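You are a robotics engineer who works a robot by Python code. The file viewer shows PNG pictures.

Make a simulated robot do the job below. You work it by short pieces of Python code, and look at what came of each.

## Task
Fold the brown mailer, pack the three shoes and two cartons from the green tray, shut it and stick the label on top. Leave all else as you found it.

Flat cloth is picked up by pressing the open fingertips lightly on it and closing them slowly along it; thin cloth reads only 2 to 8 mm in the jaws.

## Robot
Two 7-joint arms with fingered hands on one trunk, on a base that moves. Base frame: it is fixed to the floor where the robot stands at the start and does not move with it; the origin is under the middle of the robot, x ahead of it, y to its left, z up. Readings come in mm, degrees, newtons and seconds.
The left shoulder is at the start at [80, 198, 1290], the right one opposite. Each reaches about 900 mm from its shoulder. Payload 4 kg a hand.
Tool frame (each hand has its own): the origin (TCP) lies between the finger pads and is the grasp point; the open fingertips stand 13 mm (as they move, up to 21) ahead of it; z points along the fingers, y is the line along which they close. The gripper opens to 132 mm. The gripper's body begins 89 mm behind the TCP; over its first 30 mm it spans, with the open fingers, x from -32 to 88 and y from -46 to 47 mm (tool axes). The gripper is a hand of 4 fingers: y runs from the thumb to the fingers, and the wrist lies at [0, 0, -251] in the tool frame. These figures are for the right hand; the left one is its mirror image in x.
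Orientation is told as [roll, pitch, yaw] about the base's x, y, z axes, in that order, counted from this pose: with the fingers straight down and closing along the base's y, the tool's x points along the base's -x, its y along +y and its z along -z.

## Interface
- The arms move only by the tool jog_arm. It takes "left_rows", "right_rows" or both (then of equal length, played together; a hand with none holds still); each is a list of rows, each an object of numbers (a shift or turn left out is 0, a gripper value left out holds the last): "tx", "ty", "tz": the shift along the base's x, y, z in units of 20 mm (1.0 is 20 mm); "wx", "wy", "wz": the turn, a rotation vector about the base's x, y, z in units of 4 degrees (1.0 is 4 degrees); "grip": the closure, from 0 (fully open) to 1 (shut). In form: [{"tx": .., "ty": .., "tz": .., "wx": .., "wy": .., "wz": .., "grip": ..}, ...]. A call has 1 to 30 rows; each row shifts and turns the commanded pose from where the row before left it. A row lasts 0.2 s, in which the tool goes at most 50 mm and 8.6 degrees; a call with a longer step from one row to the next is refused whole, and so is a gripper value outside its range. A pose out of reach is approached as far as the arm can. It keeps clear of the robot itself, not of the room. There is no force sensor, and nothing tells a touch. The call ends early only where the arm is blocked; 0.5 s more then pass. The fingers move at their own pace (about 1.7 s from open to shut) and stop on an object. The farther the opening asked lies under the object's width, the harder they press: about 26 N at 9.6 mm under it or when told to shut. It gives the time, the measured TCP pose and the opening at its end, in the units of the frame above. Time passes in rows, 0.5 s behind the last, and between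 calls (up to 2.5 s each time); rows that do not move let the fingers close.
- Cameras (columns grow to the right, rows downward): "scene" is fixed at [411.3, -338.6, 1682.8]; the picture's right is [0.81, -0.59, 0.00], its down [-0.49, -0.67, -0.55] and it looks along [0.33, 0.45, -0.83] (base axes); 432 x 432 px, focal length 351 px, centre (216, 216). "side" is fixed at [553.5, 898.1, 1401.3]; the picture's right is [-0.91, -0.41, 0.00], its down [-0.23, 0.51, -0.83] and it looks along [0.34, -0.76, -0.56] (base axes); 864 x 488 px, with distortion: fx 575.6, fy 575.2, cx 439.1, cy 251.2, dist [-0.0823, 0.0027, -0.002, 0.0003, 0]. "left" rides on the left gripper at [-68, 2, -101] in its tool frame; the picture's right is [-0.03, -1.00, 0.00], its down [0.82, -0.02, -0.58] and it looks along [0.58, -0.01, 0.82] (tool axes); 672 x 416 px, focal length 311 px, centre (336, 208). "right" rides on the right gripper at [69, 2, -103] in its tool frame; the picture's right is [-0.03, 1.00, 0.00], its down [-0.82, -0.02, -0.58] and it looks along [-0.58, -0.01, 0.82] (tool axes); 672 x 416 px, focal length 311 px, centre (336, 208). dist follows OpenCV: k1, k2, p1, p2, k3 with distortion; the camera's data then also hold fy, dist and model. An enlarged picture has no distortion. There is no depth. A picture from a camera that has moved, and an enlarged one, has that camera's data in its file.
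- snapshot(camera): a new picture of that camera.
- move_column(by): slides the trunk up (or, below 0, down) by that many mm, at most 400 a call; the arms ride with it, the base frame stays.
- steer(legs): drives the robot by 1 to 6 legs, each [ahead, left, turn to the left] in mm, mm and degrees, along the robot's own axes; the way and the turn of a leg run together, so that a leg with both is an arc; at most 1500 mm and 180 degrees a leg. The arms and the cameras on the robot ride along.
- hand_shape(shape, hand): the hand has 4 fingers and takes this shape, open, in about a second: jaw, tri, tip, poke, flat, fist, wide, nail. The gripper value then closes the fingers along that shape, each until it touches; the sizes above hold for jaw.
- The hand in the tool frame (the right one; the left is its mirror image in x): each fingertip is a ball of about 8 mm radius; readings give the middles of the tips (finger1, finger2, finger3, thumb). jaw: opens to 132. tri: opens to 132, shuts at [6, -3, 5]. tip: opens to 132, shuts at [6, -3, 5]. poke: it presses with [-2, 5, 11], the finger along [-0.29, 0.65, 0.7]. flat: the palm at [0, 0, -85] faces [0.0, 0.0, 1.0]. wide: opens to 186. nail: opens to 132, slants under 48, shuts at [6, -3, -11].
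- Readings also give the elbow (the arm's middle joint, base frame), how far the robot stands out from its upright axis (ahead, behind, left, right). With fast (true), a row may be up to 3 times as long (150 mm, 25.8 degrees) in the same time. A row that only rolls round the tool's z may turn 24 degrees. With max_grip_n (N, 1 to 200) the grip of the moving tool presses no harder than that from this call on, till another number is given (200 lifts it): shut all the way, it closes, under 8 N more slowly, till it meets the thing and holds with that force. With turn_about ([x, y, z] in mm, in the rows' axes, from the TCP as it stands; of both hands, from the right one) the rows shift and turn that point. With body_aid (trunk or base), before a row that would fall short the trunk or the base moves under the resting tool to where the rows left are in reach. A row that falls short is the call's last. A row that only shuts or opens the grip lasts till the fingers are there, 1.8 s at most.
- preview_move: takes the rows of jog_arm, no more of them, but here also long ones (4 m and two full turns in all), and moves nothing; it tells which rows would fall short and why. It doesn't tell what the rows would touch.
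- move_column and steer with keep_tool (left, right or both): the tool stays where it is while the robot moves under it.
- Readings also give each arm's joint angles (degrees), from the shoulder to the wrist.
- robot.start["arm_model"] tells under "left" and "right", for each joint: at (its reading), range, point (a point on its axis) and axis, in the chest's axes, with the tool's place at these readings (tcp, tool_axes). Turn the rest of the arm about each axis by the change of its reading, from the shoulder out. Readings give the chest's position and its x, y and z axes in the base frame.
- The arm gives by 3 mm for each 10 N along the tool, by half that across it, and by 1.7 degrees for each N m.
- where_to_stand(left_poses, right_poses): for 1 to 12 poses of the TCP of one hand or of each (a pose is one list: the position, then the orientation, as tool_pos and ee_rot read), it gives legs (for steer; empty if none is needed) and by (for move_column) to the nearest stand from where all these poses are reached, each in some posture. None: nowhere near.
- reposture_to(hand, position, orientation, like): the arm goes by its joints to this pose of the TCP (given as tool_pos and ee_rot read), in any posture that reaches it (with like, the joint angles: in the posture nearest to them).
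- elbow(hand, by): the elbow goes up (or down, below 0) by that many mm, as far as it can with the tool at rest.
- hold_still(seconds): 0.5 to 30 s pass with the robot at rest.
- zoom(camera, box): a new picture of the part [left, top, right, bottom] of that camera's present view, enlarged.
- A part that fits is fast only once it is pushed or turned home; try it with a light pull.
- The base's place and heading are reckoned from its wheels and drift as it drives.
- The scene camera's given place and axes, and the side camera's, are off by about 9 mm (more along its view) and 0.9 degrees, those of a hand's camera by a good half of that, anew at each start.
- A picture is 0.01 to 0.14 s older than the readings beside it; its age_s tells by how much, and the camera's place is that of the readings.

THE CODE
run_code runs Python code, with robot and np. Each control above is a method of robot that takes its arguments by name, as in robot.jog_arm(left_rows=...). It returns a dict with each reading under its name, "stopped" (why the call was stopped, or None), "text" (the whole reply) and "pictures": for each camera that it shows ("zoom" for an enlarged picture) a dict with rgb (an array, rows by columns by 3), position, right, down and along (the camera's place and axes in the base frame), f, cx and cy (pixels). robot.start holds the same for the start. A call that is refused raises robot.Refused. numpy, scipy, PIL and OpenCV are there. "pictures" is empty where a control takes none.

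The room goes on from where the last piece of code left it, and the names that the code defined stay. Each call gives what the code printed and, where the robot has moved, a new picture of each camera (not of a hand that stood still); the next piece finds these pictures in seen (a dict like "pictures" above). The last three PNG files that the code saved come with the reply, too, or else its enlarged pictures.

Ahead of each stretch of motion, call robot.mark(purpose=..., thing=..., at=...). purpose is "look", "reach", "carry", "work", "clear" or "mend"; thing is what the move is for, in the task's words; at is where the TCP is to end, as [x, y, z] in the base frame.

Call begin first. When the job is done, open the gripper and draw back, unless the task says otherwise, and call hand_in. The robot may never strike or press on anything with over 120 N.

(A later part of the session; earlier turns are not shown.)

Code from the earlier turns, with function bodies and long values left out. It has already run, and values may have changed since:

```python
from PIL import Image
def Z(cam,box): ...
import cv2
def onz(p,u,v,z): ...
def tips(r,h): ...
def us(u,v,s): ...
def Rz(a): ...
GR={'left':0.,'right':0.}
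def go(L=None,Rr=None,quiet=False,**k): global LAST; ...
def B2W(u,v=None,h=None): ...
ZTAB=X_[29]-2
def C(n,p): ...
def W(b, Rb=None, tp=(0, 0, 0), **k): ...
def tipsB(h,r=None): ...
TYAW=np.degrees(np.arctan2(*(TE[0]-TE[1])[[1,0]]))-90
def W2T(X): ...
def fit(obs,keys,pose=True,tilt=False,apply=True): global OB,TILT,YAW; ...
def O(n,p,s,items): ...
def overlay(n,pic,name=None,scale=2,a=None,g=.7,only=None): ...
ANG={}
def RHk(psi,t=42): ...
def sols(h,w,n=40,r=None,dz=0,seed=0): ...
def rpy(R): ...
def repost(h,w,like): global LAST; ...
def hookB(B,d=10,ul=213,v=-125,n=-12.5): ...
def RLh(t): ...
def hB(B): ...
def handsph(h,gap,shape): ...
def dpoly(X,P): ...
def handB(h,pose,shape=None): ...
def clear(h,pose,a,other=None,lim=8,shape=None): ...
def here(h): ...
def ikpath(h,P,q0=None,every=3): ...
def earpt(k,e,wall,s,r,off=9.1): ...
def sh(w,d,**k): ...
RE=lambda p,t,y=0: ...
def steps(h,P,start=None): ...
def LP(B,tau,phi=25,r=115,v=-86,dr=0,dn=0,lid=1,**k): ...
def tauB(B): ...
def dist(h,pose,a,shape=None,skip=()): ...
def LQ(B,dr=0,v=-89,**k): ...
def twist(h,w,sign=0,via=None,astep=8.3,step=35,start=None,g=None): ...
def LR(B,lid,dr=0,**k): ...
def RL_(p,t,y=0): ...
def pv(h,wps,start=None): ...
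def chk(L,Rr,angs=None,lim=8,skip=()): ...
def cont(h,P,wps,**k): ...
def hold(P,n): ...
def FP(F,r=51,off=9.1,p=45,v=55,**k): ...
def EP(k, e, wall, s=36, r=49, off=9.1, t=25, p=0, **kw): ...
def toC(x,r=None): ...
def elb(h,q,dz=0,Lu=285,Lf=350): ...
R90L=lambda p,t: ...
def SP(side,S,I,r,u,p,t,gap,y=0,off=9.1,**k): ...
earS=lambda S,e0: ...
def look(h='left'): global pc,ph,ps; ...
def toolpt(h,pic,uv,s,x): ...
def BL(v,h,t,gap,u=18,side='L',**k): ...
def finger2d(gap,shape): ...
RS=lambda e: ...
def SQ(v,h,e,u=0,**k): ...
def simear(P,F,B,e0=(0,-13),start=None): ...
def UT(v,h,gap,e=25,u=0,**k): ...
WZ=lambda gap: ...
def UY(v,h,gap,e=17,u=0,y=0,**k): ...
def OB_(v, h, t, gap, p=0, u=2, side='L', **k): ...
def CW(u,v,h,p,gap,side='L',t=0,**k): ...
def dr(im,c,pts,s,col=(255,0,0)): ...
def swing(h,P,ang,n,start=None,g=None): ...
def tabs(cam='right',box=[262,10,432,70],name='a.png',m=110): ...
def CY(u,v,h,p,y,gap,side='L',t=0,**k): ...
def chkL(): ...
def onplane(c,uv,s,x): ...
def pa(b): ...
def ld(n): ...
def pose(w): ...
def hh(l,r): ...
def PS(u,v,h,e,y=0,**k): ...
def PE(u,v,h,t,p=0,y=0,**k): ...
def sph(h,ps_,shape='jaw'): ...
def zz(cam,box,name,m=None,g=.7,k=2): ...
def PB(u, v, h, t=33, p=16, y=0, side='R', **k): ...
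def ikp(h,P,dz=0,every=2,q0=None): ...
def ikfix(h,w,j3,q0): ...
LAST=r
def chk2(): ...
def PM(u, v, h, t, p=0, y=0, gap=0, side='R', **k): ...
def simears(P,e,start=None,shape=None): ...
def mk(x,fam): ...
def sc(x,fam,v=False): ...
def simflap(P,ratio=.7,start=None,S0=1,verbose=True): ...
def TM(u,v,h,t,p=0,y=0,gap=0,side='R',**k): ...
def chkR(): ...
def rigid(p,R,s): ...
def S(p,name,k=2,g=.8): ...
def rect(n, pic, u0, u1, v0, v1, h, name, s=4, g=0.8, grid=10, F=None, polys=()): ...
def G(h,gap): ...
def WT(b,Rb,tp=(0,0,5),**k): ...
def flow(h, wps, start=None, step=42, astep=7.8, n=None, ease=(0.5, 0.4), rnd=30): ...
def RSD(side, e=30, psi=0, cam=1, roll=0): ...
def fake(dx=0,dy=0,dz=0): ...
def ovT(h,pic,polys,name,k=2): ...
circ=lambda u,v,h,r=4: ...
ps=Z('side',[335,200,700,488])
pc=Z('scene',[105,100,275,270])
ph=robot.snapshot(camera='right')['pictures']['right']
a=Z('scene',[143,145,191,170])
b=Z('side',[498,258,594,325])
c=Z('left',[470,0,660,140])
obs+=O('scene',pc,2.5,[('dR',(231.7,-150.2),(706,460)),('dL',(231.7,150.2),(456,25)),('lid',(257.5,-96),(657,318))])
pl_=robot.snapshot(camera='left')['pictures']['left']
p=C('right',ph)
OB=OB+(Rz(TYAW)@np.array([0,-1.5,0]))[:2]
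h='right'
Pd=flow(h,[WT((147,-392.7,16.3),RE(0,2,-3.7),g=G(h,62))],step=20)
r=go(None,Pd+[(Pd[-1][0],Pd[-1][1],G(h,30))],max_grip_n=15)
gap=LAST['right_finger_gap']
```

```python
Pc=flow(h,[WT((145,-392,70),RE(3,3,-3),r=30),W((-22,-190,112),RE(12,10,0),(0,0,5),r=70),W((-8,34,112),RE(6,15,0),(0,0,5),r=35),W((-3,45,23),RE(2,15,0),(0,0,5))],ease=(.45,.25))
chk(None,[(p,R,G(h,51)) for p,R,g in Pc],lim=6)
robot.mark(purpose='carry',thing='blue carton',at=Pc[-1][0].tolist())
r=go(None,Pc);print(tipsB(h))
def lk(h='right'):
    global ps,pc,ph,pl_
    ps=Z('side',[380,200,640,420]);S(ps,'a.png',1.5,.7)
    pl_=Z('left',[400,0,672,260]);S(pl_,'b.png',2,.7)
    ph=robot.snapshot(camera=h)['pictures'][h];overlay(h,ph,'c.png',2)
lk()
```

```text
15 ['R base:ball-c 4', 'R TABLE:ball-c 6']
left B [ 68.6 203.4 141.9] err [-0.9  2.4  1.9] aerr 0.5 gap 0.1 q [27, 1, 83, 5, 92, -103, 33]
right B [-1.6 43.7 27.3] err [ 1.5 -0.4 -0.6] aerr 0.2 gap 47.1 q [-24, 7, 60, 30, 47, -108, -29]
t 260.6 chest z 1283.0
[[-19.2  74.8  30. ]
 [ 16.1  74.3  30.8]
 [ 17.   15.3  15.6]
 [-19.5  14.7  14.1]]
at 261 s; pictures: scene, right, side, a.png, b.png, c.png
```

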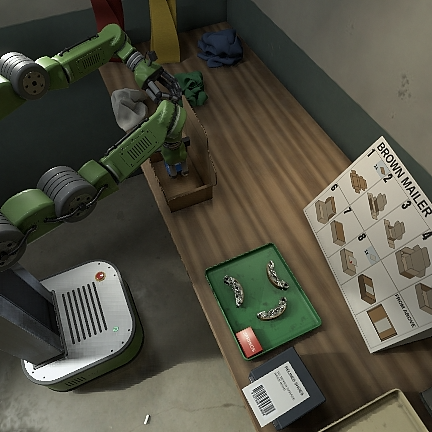

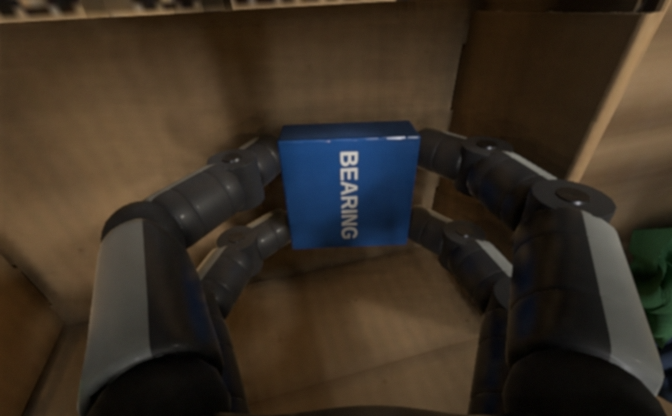

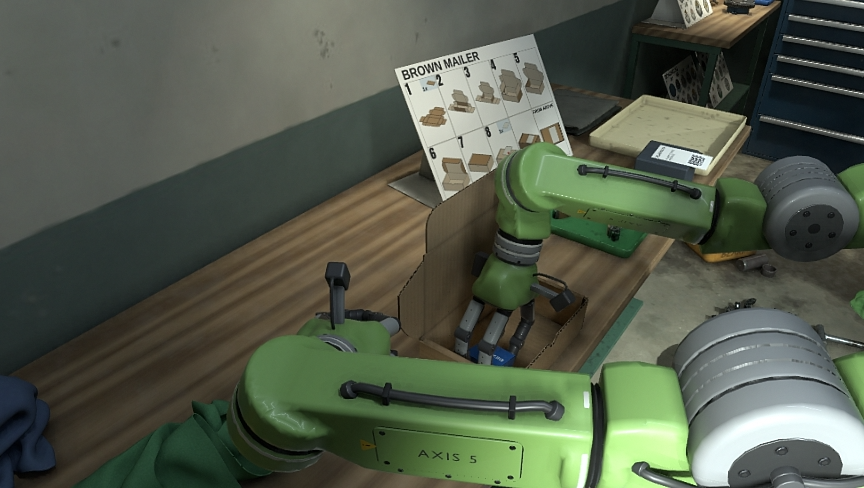

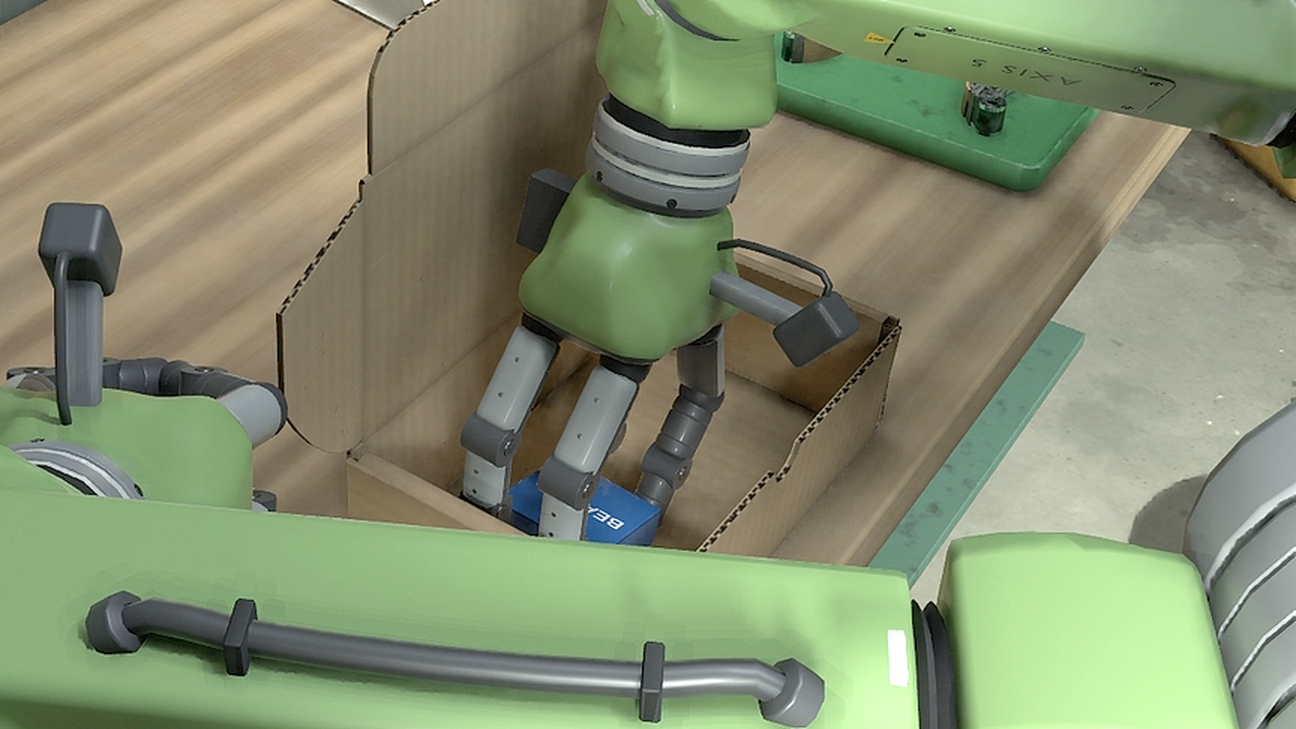

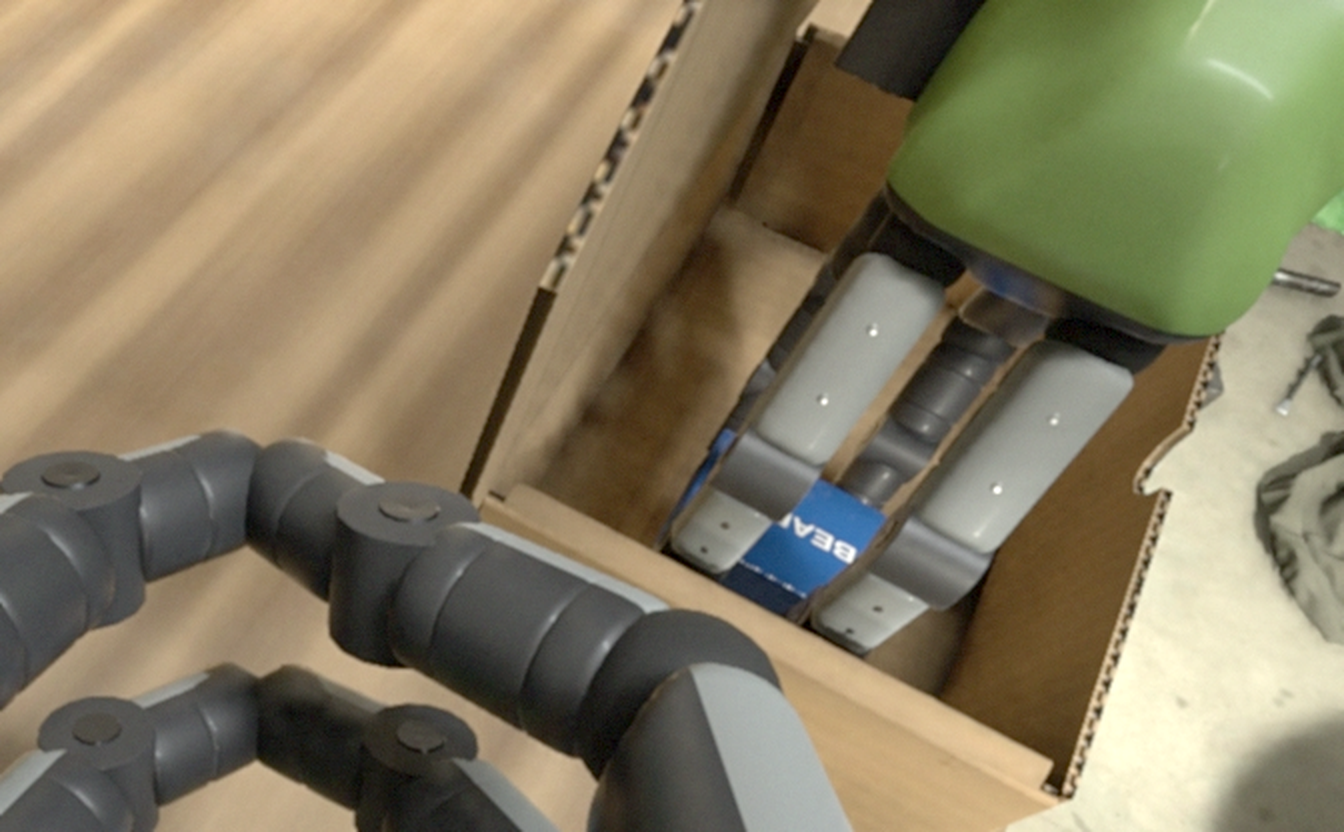

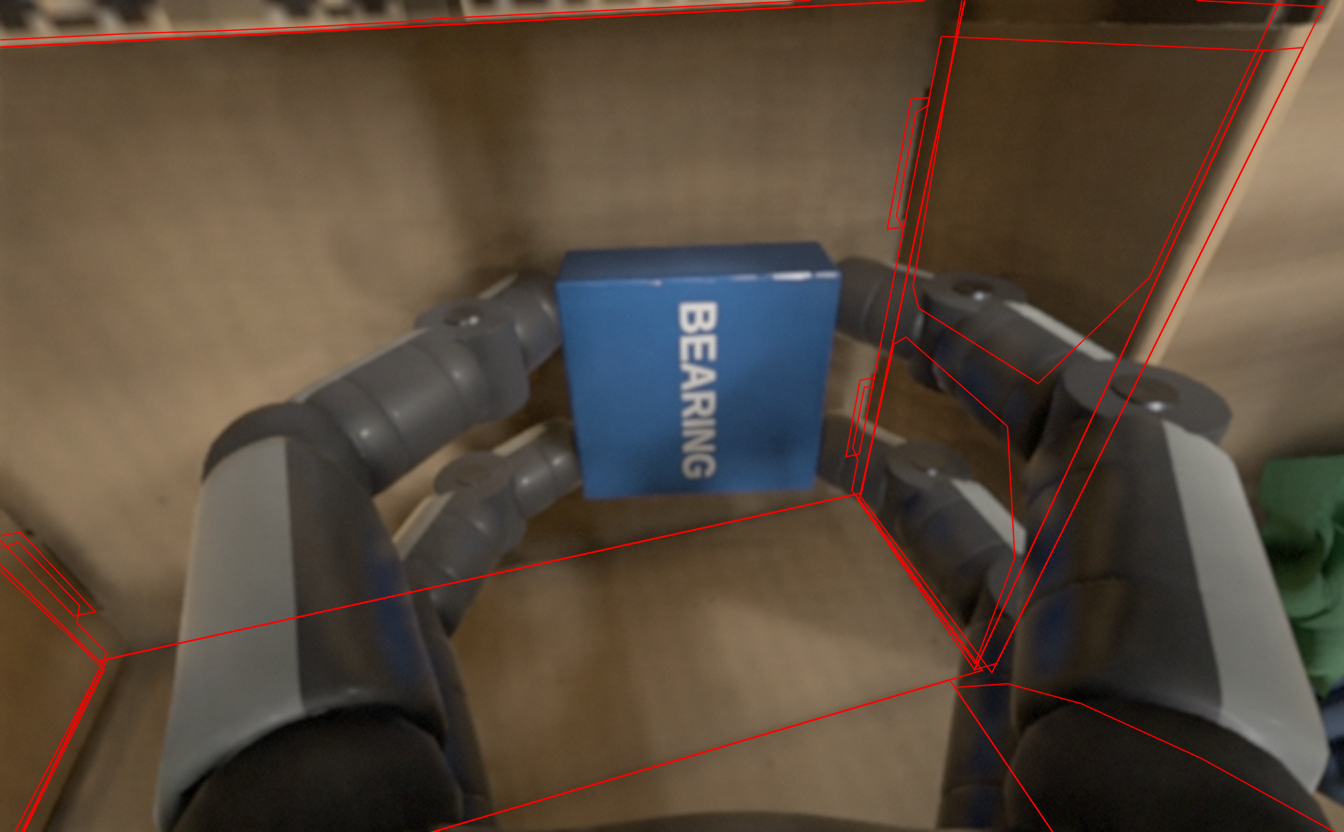

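```python
w0=W((-3,47,21.5),RE(2,15,0),(0,0,5))
robot.mark(purpose='clear',thing='blue carton',at=w0['p'].tolist())
P0=[(w0['p'],w0['R'],GR[h]),(w0['p'],w0['R'],G(h,62))]
r=go(None,P0,quiet=True)
P1=flow(h,[W((-6,42,105),RE(6,13,0),(0,0,5),r=35),W((-20,-190,108),RE(14,3,0),(0,0,5),g=G(h,45),r=80),WT((148,-488,85),RE(4,-6,0),g=G(h,38),r=40),WT((151.5,-491,42),RE(0,-6,0))],ease=(.4,.4))
chk(None,P1,lim=4);print(ikp(h,P1,every=4))
robot.mark(purpose='reach',thing='brake shoe',at=P1[-1][0].tolist())
r=go(None,P1)
ph=robot.snapshot(camera=h)['pictures'][h]
out=rect(h,ph,90,220,-550,-430,22.5,None,s=7)
def dots(out,pts,u1,v1,s,r=8):
    for u,v in pts: cv2.circle(out,(int((v1-v)*s),int((u1-u)*s)),int(r*s),(255,0,0),1,cv2.LINE_AA)
    return out
Image.fromarray(dots(out,[W2T(x)[:2] for x in tips(LAST,h)],220,-430,7)).save('a.png')
pc=Z('scene',[135,130,225,220]);overlay('scene',pc,'b.png',2.5)
```

```text
[(0, [-24, 8, 60, 30, 47, -107, -29]), (4, [-20, -9, 81, 39, 49, -123, -24]), (8, [-2, -23, 85, 52, 47, -127, -41]), (12, [16, -3, 73, 41, 46, -128, -59]), (16, [26, 31, 42, 26, 34, -116, -77]), (17, [26, 36, 36, 23, 31, -112, -79])]
left B [ 68.5 202.1 141.5] err [-1.3  1.2  1.5] aerr 0.5 gap 0.1 q [27, 1, 84, 4, 92, -103, 32]
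right B [  71.4 -501.    45.4] err [ 3.4 -2.5 -1.6] aerr 0.2 gap 37.6 q [26, 36, 36, 22, 31, -112, -79]
t 266.6 chest z 1283.1
at 267 s; pictures: scene, right, side, a.png, b.png
```

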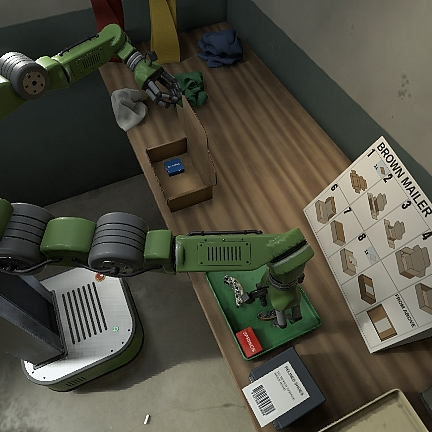

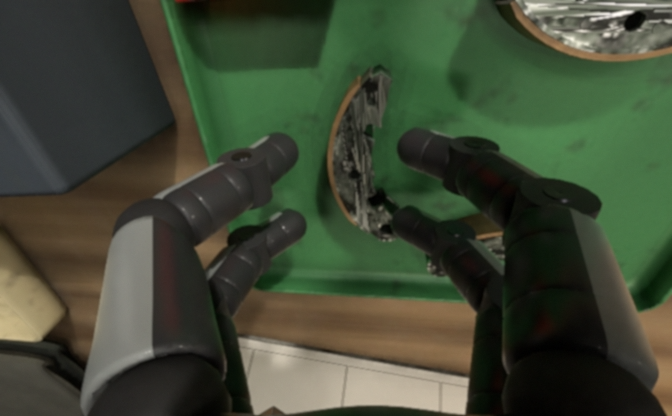

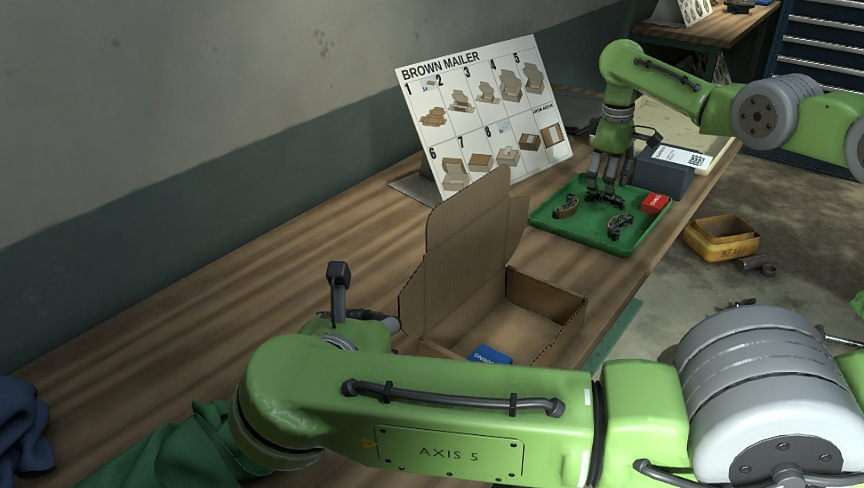

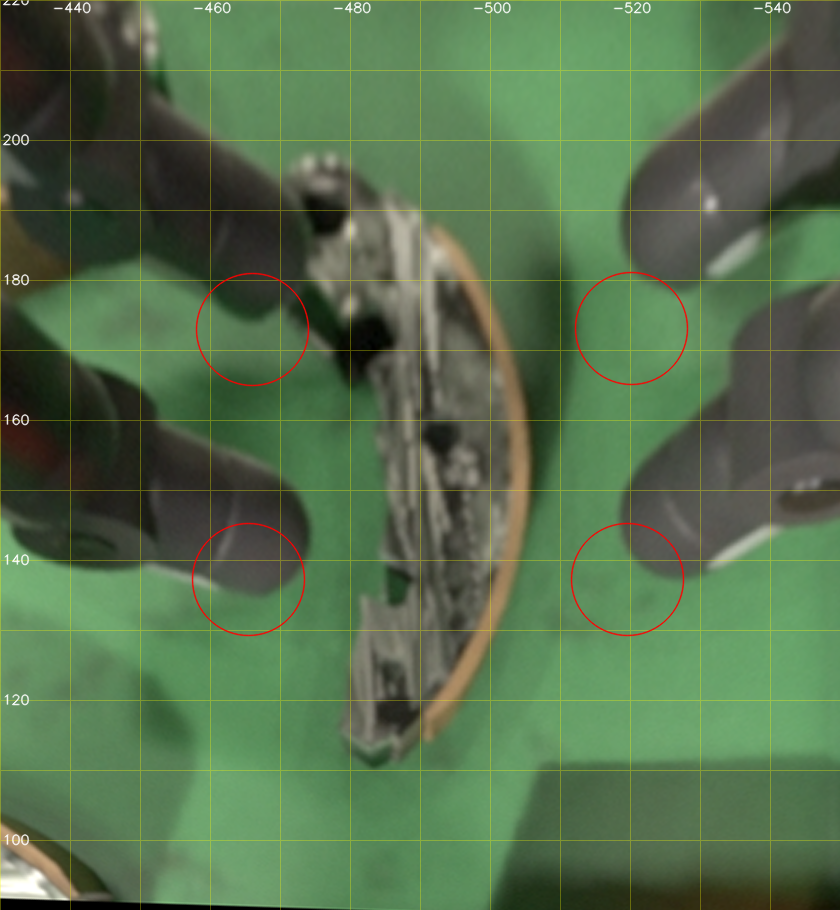

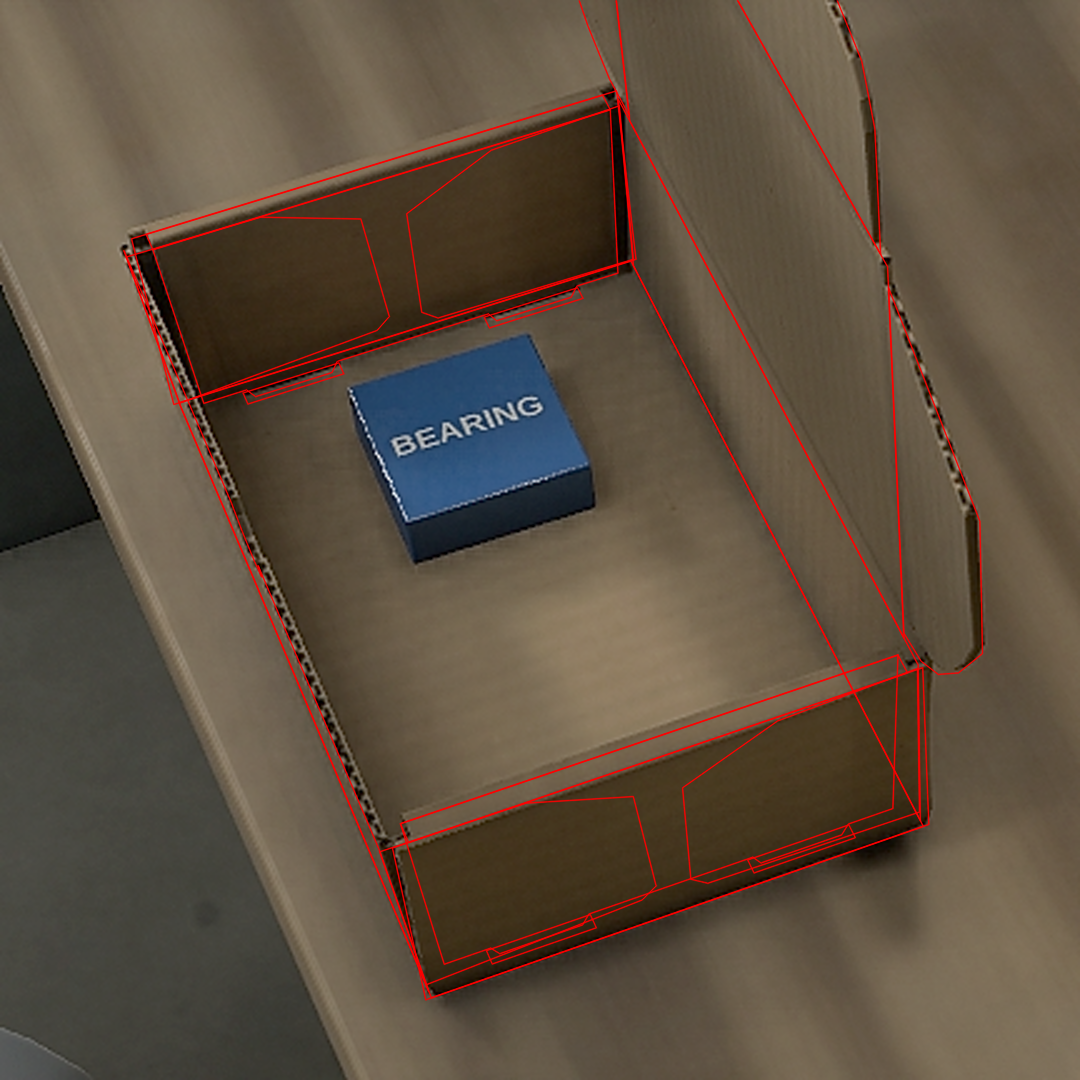

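```python
Pd=flow(h,[WT((148.5,-489.5,18.3),RE(0,-6,0),g=G(h,38))],step=20)
robot.mark(purpose='reach',thing='brake shoe',at=Pd[-1][0].tolist())
r=go(None,Pd+[(Pd[-1][0],Pd[-1][1],G(h,2))],max_grip_n=20)
print(np.array([W2T(x) for x in tips(LAST,h)]))
ph=robot.snapshot(camera=h)['pictures'][h];S(ph,'a.png',2)
Pc=flow(h,[WT((146,-488,72),RE(3,-6,0),r=30),W((-20,-200,112),RE(13,-8,0),(0,0,5),r=70),W((-3,-46,112),RE(6,-18,0),(0,0,5),r=35),W((2,-56,22),RE(3,-18,0),(0,0,5))],ease=(.45,.25))
chk(None,[(p,R,G(h,26)) for p,R,g in Pc],lim=6);print(ikp(h,Pc,every=4))
```

```text
left B [ 68.4 202.  141.5] err [-1.4  1.1  1.5] aerr 0.5 gap 0.1 q [27, 1, 83, 3, 92, -102, 32]
right B [  68.6 -498.    22.5] err [ 4.  -1.  -0.8] aerr 0.2 gap 18.4 q [26, 35, 34, 22, 29, -108, -80]
t 269.4 chest z 1287.6
[[ 134.7 -472.7   15.7]
 [ 171.  -471.7   16.2]
 [ 170.2 -504.4   19.5]
 [ 133.8 -503.9   18.2]]
15 ['R base:ball+c 4', 'R lid:box 6']
[(0, [26, 34, 35, 23, 29, -108, -80]), (4, [18, 4, 67, 36, 39, -124, -64]), (8, [-2, -20, 84, 49, 37, -128, -42]), (12, [-26, -1, 80, 28, 33, -135, -15]), (16, [-29, 15, 57, 21, 26, -123, -18])]
at 269 s; pictures: scene, right, side, a.png
```

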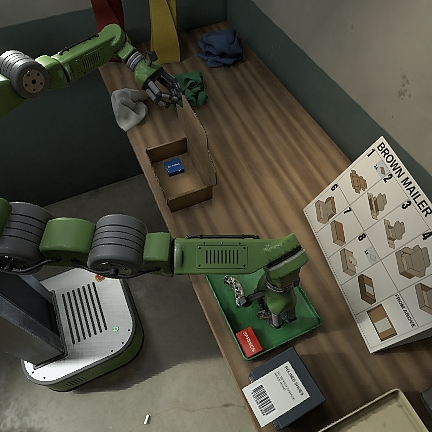

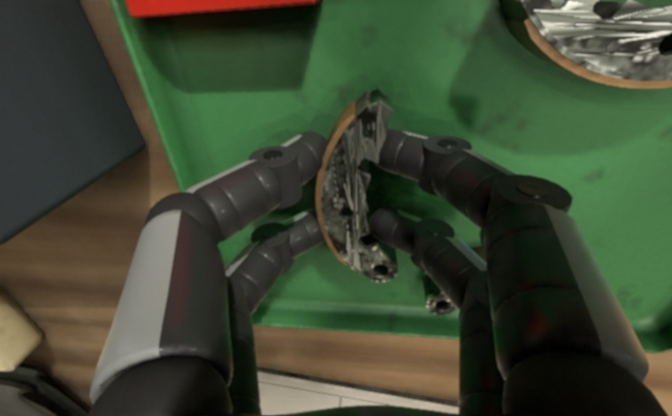

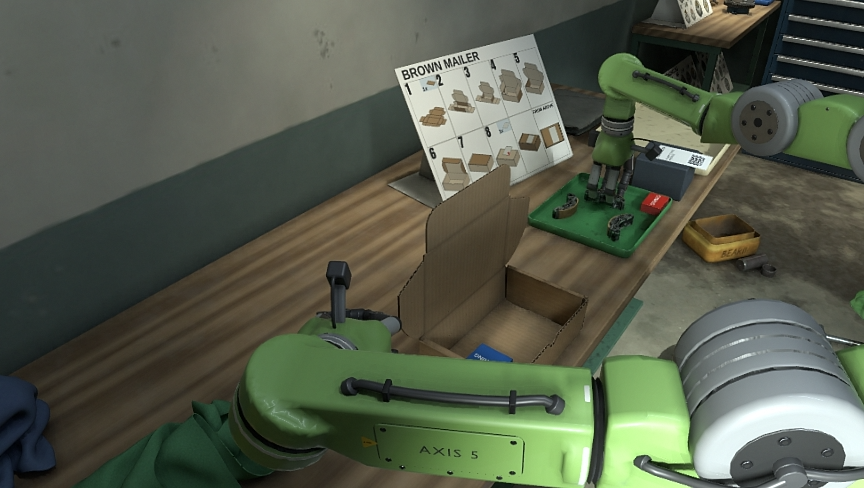

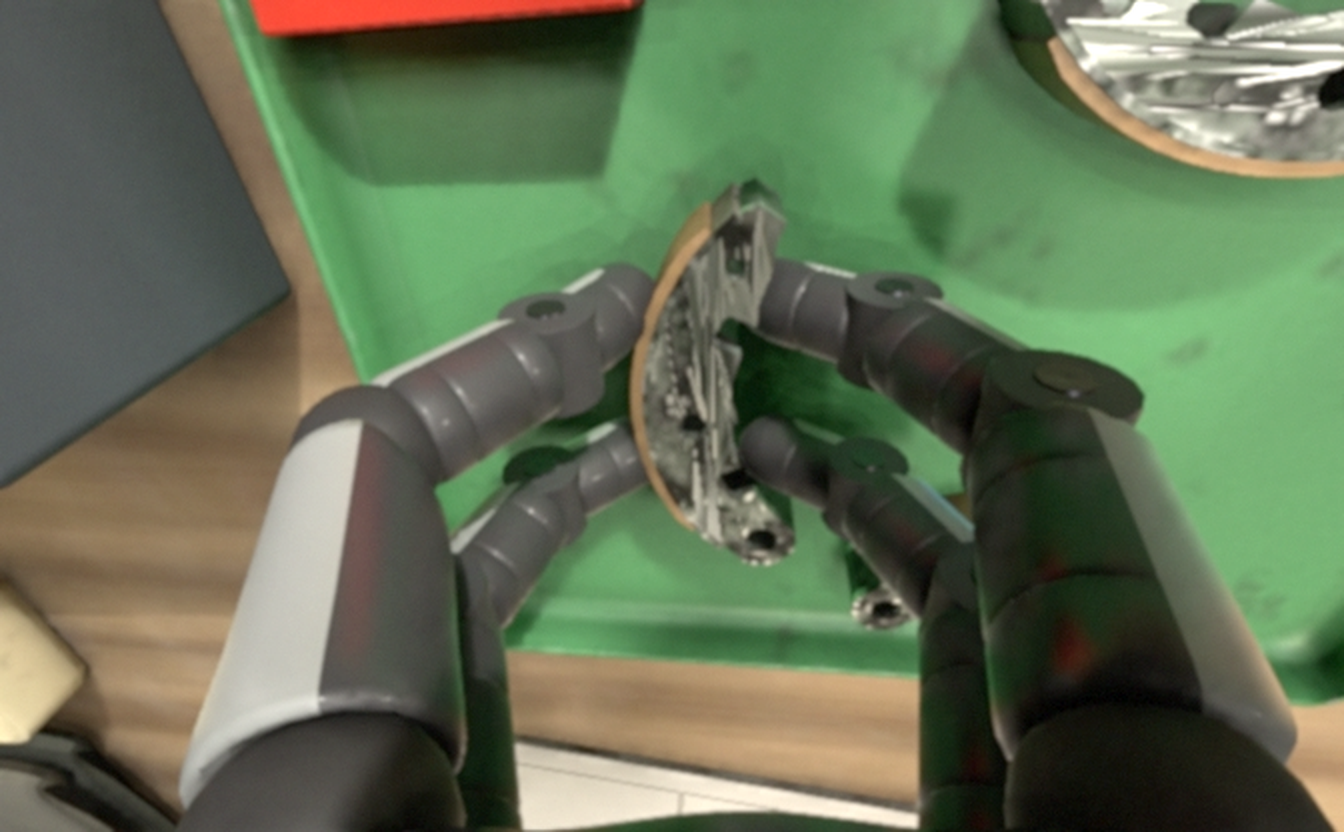

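```python
Pc=flow(h,[WT((146,-488,72),RE(3,-6,0),r=30),W((-20,-200,112),RE(14,-8,0),(0,0,5),r=70),W((-2,-46,112),RE(11,-17,0),(0,0,5),r=35),W((0,-57,22.5),RE(2,-18,0),(0,0,5))],ease=(.45,.25))
chk(None,[(p,R,G(h,26)) for p,R,g in Pc],lim=5)
robot.mark(purpose='carry',thing='brake shoe',at=Pc[-1][0].tolist())
r=go(None,Pc);print(tipsB(h));lk()
```

```text
left B [ 68.9 202.6 139.9] err [-0.8  1.5 -0.1] aerr 0.3 gap 0.1 q [27, 2, 84, 2, 92, -102, 31]
right B [  2.6 -57.5  24.1] err [ 2.2 -2.6 -3.2] aerr 0.2 gap 17.9 q [-28, 15, 58, 19, 26, -123, -18]
t 273.8 chest z 1285.9
[[-15.  -43.4  13.7]
 [ 20.5 -42.4  15.7]
 [ 20.1 -73.1  24.9]
 [-16.2 -72.8  22.2]]
at 274 s; pictures: scene, right, side, a.png, b.png, c.png
```

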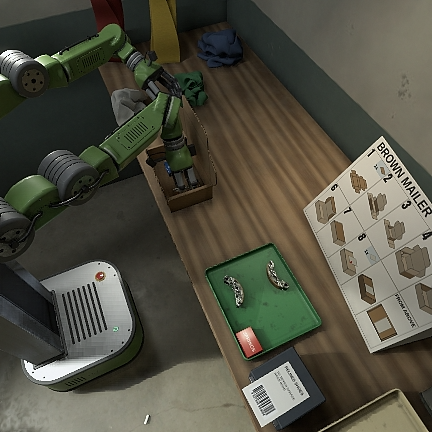

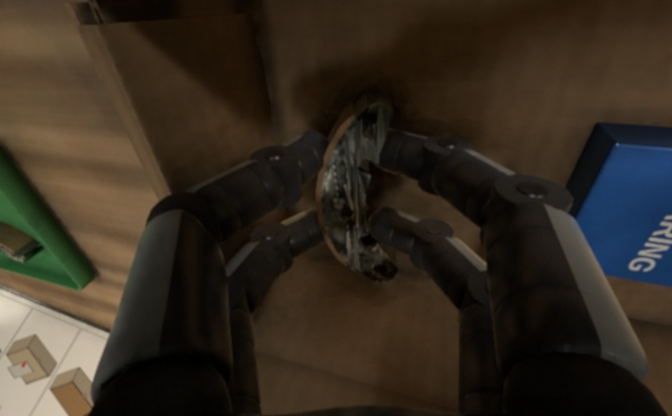

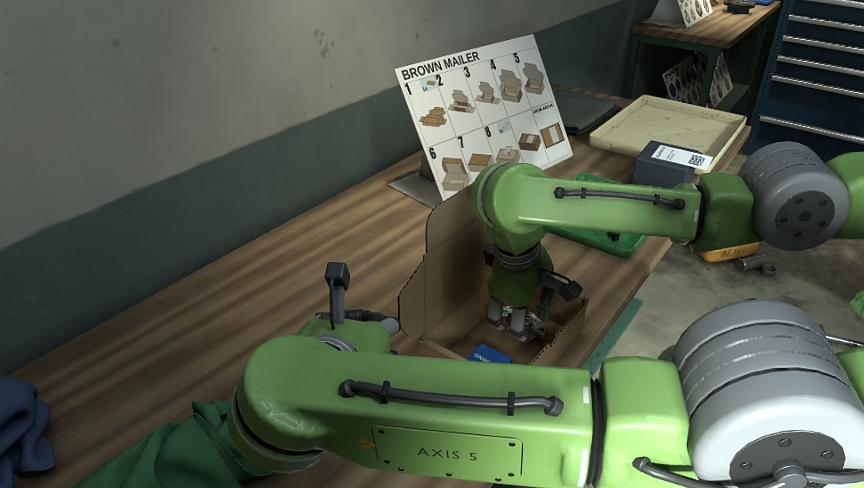

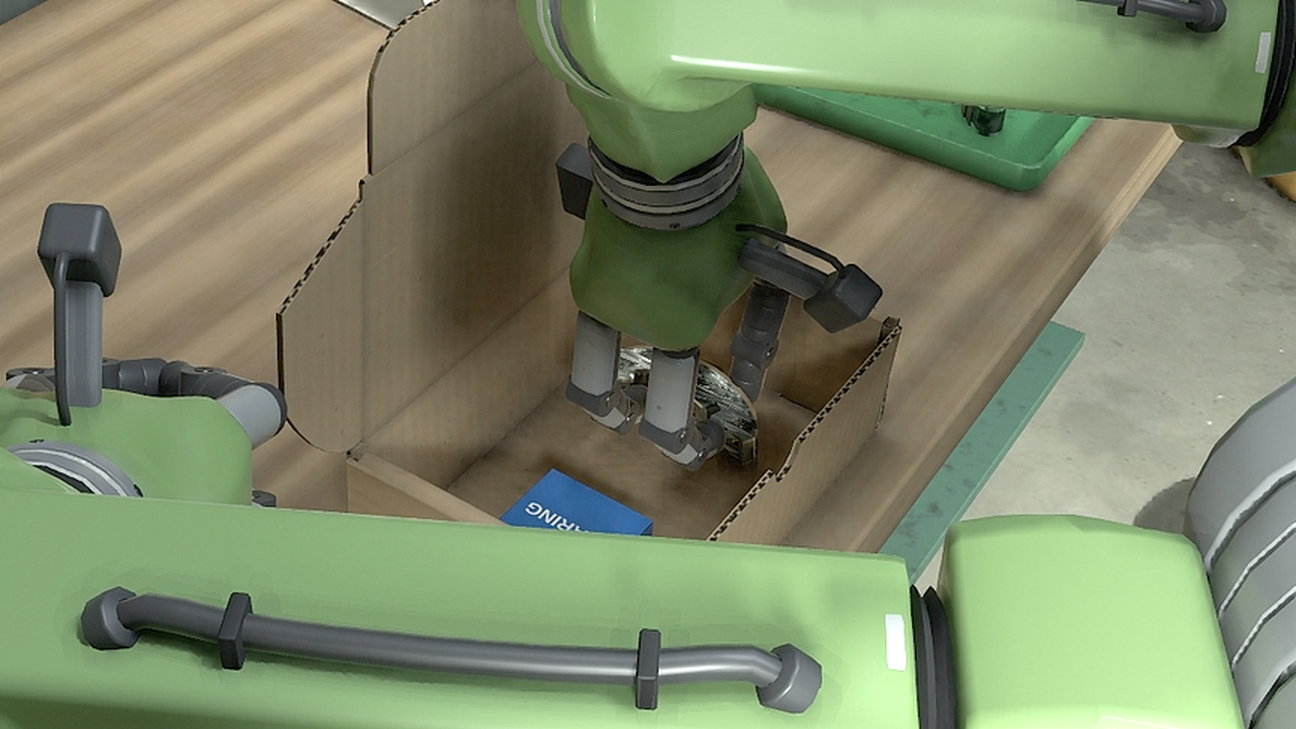

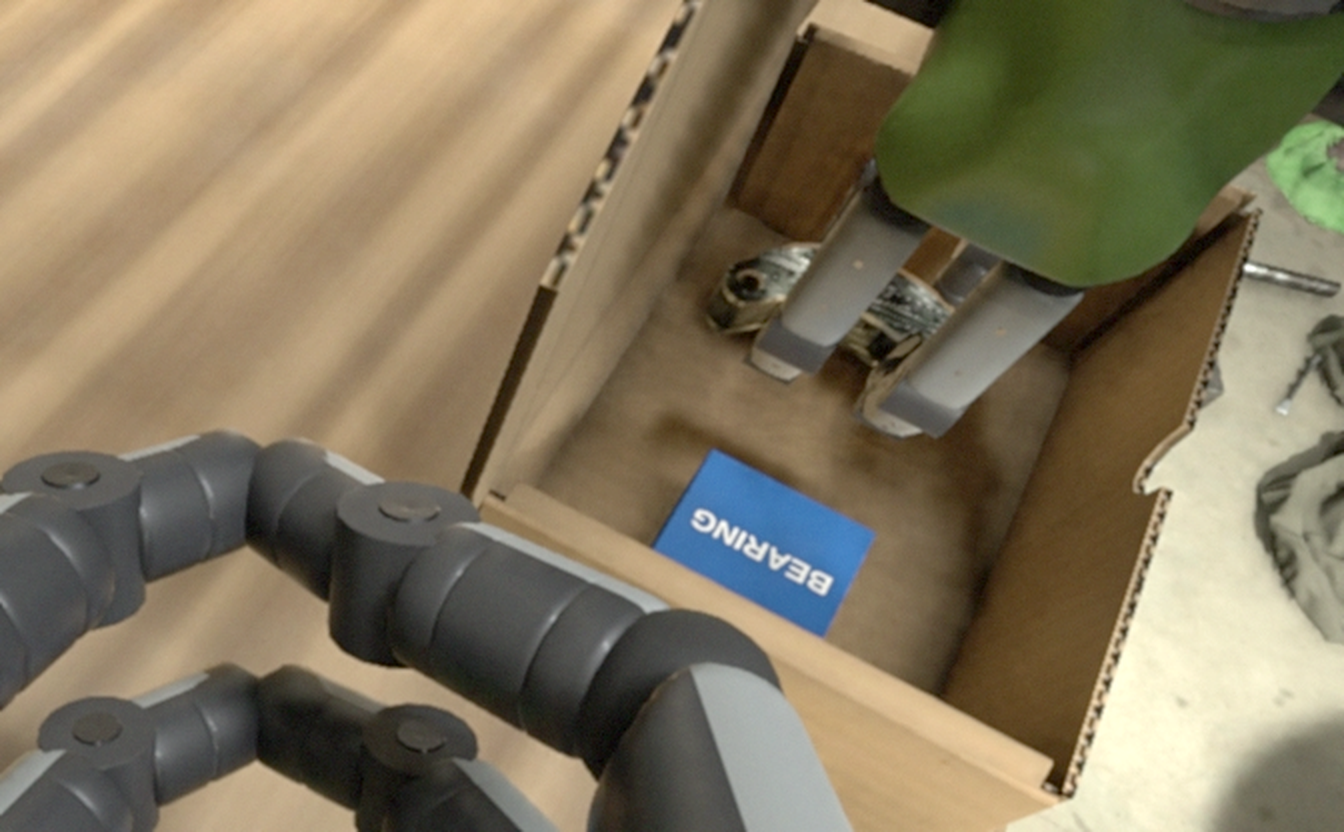

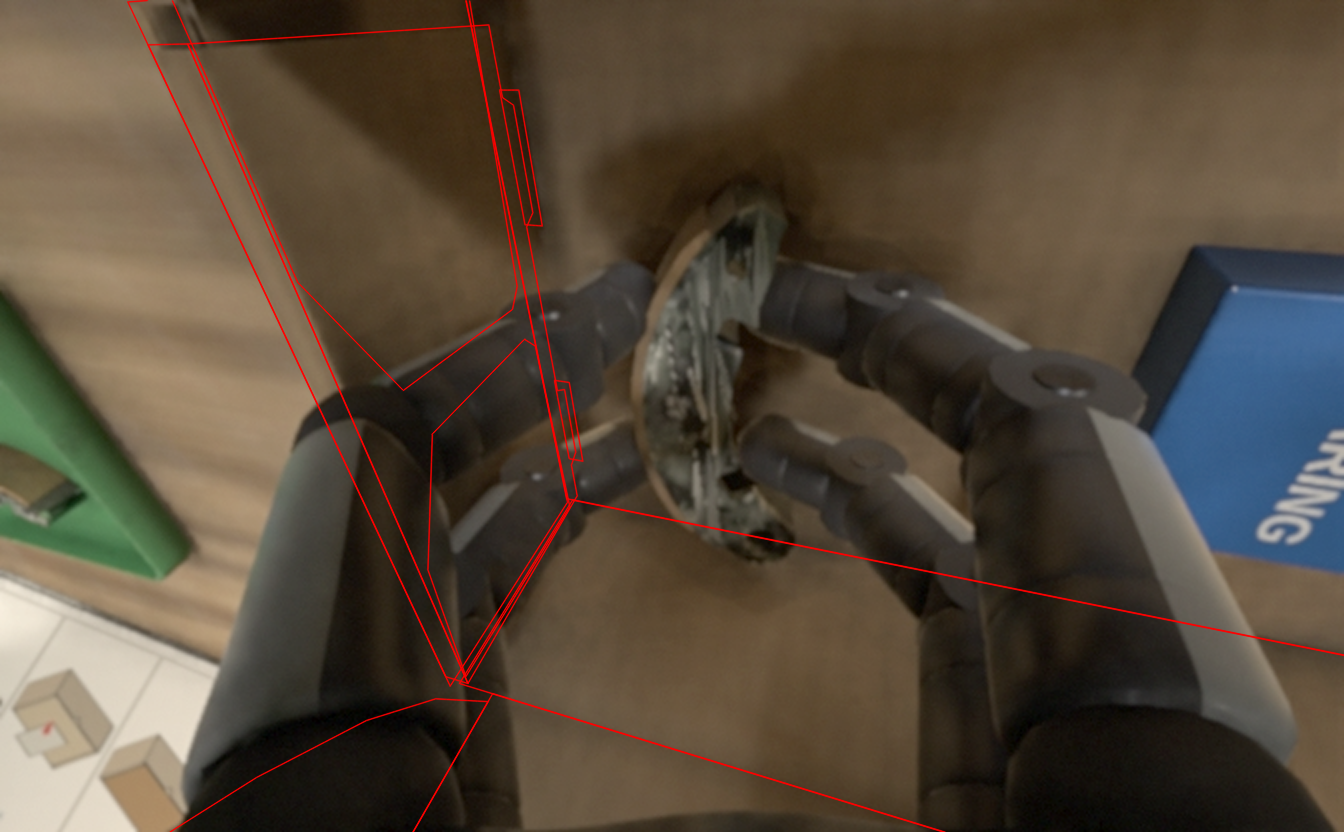

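```python
p,R,g=here(h)
robot.mark(purpose='clear',thing='brake shoe',at=p.tolist())
r=go(None,[(p+np.array([0,0,.5]),R,G(h,31))],quiet=True)
P1=flow(h,[W((-3,-50,100),RE(10,-16,0),(0,0,5),r=35),W((-20,-190,110),RE(10,2,-35),(0,0,5),g=G(h,34),r=70),WT((190,-400,85),RE(0,9,-85),g=G(h,35),r=45),WT((197,-408,42),RE(0,6,-90))],ease=(.4,.4))
chk(None,P1,lim=4);print(ikp(h,P1,every=4));print(pv(h,[dict(p=x[0],R=x[1]) for x in P1[::3]]))
robot.mark(purpose='reach',thing='brake shoe',at=P1[-1][0].tolist())
r=go(None,P1)
ph=robot.snapshot(camera=h)['pictures'][h]
out=rect(h,ph,140,260,-470,-340,22.5,None,s=7)
Image.fromarray(dots(out,[W2T(x)[:2] for x in tips(LAST,h)],260,-340,7)).save('a.png')
pc=Z('scene',[135,130,225,220]);rect('scene',pc,-80,80,-120,120,21,'b.png',s=5,F=B2W,g=.6)
```

```text
[(0, [-28, 15, 59, 19, 26, -124, -18]), (4, [-22, -9, 85, 31, 33, -130, -7]), (8, [-2, -17, 91, 35, 40, -125, 0]), (12, [16, 12, 71, 20, 40, -115, 8]), (15, [20, 33, 46, 12, 34, -103, 13])]
every row is in reach
left B [ 69.6 201.6 142.6] err [-0.3  0.4  2.6] aerr 0.4 gap 0.1 q [27, 1, 84, 2, 92, -102, 31]
right B [ 113.8 -417.9   44.1] err [ 2.7 -2.7 -2.9] aerr 0.3 gap 33.6 q [20, 34, 45, 10, 34, -101, 12]
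t 279.3 chest z 1285.4
at 279 s; pictures: scene, right, side, a.png, b.png
```

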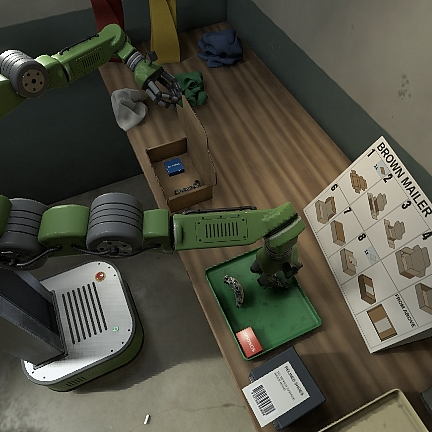

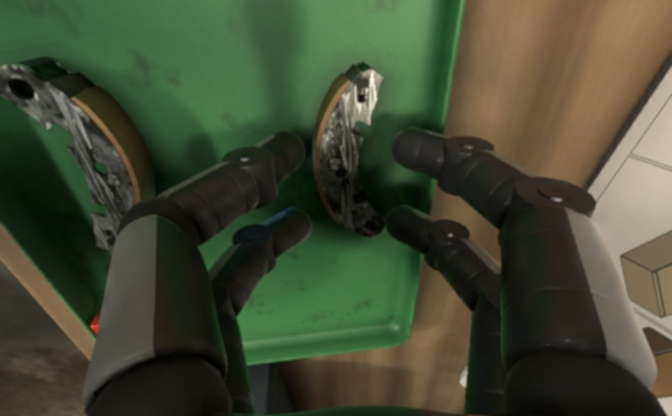

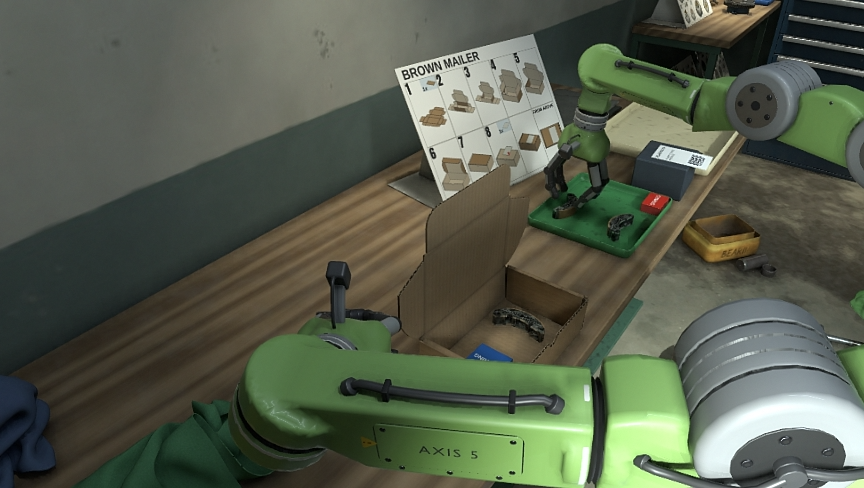

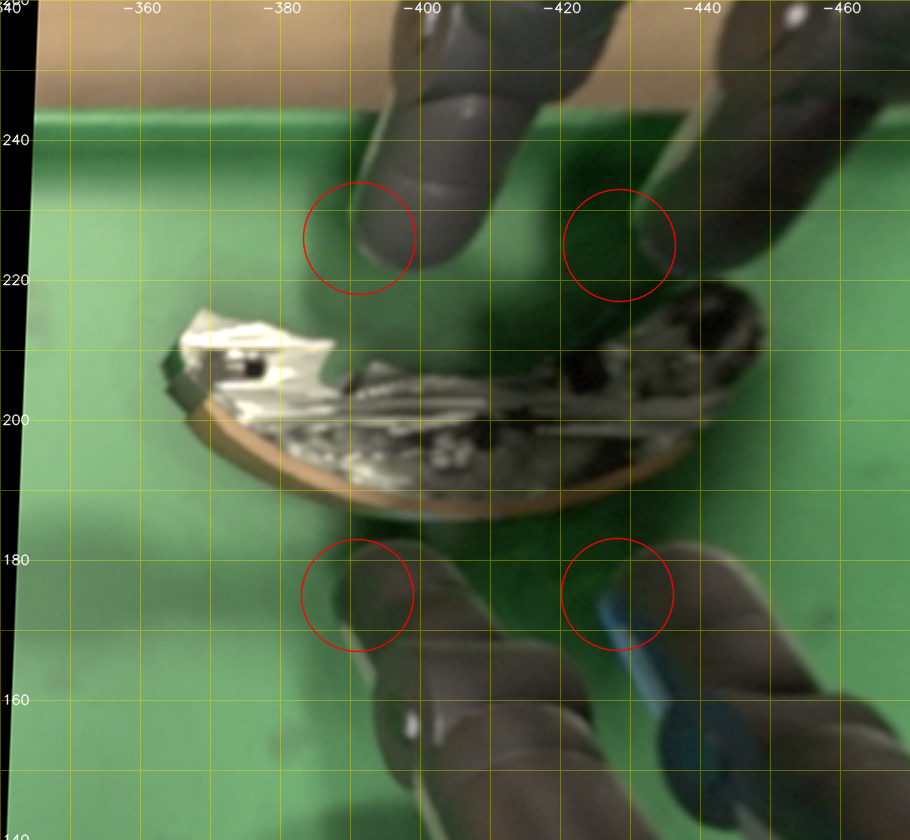

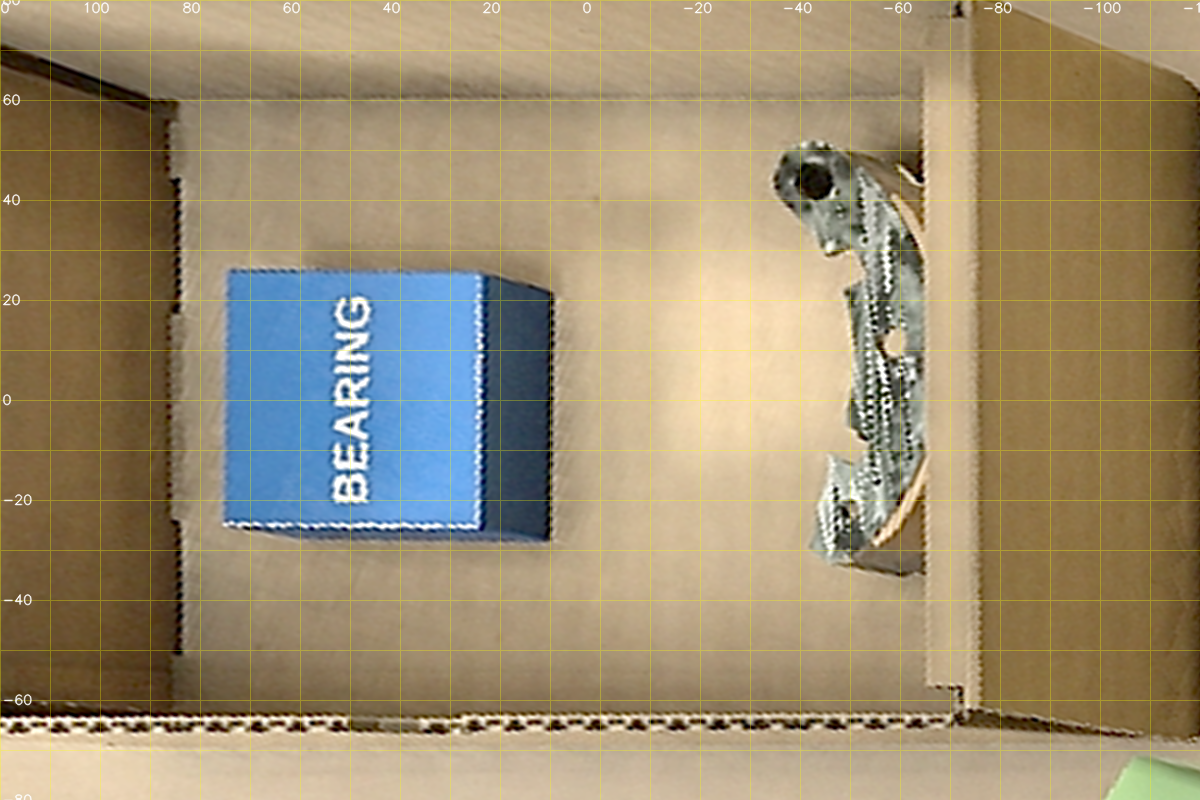

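```python
Pd=flow(h,[WT((196.5,-403.5,19.3),RE(0,5,-90),g=G(h,35))],step=20)
robot.mark(purpose='reach',thing='brake shoe',at=Pd[-1][0].tolist())
r=go(None,Pd+[(Pd[-1][0],Pd[-1][1],G(h,2))],max_grip_n=20)
tp_=np.array([W2T(x) for x in tips(LAST,h)]);print(tp_)
ph0=robot.snapshot(camera=h)['pictures'][h]
Pc=flow(h,[WT((192,-402,72),RE(0,8,-87),r=30),W((-20,-200,112),RE(10,4,-40),(0,0,5),r=70),W((-2,-16,112),RE(11,3,0),(0,0,5),r=35),W((1,-12,tp_[:,2].mean()+2),RE(2,2,0),(0,0,5))],ease=(.45,.25))
chk(None,[(p,R,G(h,26)) for p,R,g in Pc],lim=5);print(ikp(h,Pc,every=4))
if not r['stopped'] and 15<LAST['right_finger_gap']<23:
    robot.mark(purpose='carry',thing='brake shoe',at=Pc[-1][0].tolist())
    r=go(None,Pc);print(tipsB(h));lk()
```

```text
left B [ 69.7 201.5 142.5] err [-0.3  0.3  2.5] aerr 0.6 gap 0.1 q [27, 1, 84, 2, 92, -102, 31]
right B [ 113.1 -411.8   21.9] err [ 2.8 -1.1 -2.4] aerr 0.1 gap 17.5 q [19, 36, 41, 10, 32, -98, 11]
t 282.3 chest z 1285.4
[[ 216.6 -386.3   18.3]
 [ 216.8 -422.1   19. ]
 [ 183.5 -422.3   15.2]
 [ 184.7 -383.8   15.7]]
15 ['R lid:box 5']
[(0, [19, 35, 42, 10, 32, -99, 12]), (4, [11, 2, 81, 20, 38, -115, 6]), (8, [-7, -22, 92, 41, 40, -126, 0]), (12, [-23, -9, 83, 37, 40, -124, -16]), (16, [-24, 8, 62, 26, 39, -115, -26])]
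left B [ 68.5 203.1 141.2] err [-1.1  2.1  1.2] aerr 0.4 gap 0.1 q [27, 2, 84, 2, 92, -102, 31]
right B [  2.9 -11.2  22.9] err [ 2.3  0.4 -1.2] aerr 0.5 gap 17.5 q [-24, 8, 66, 20, 38, -112, -27]
t 286.0 chest z 1285.4
[[-14.6   6.1  17.9]
 [ 21.2   6.2  19.6]
 [ 21.4 -27.2  17.5]
 [-15.8 -24.8  17.9]]
at 286 s; pictures: scene, right, side, a.png, b.png, c.png
```

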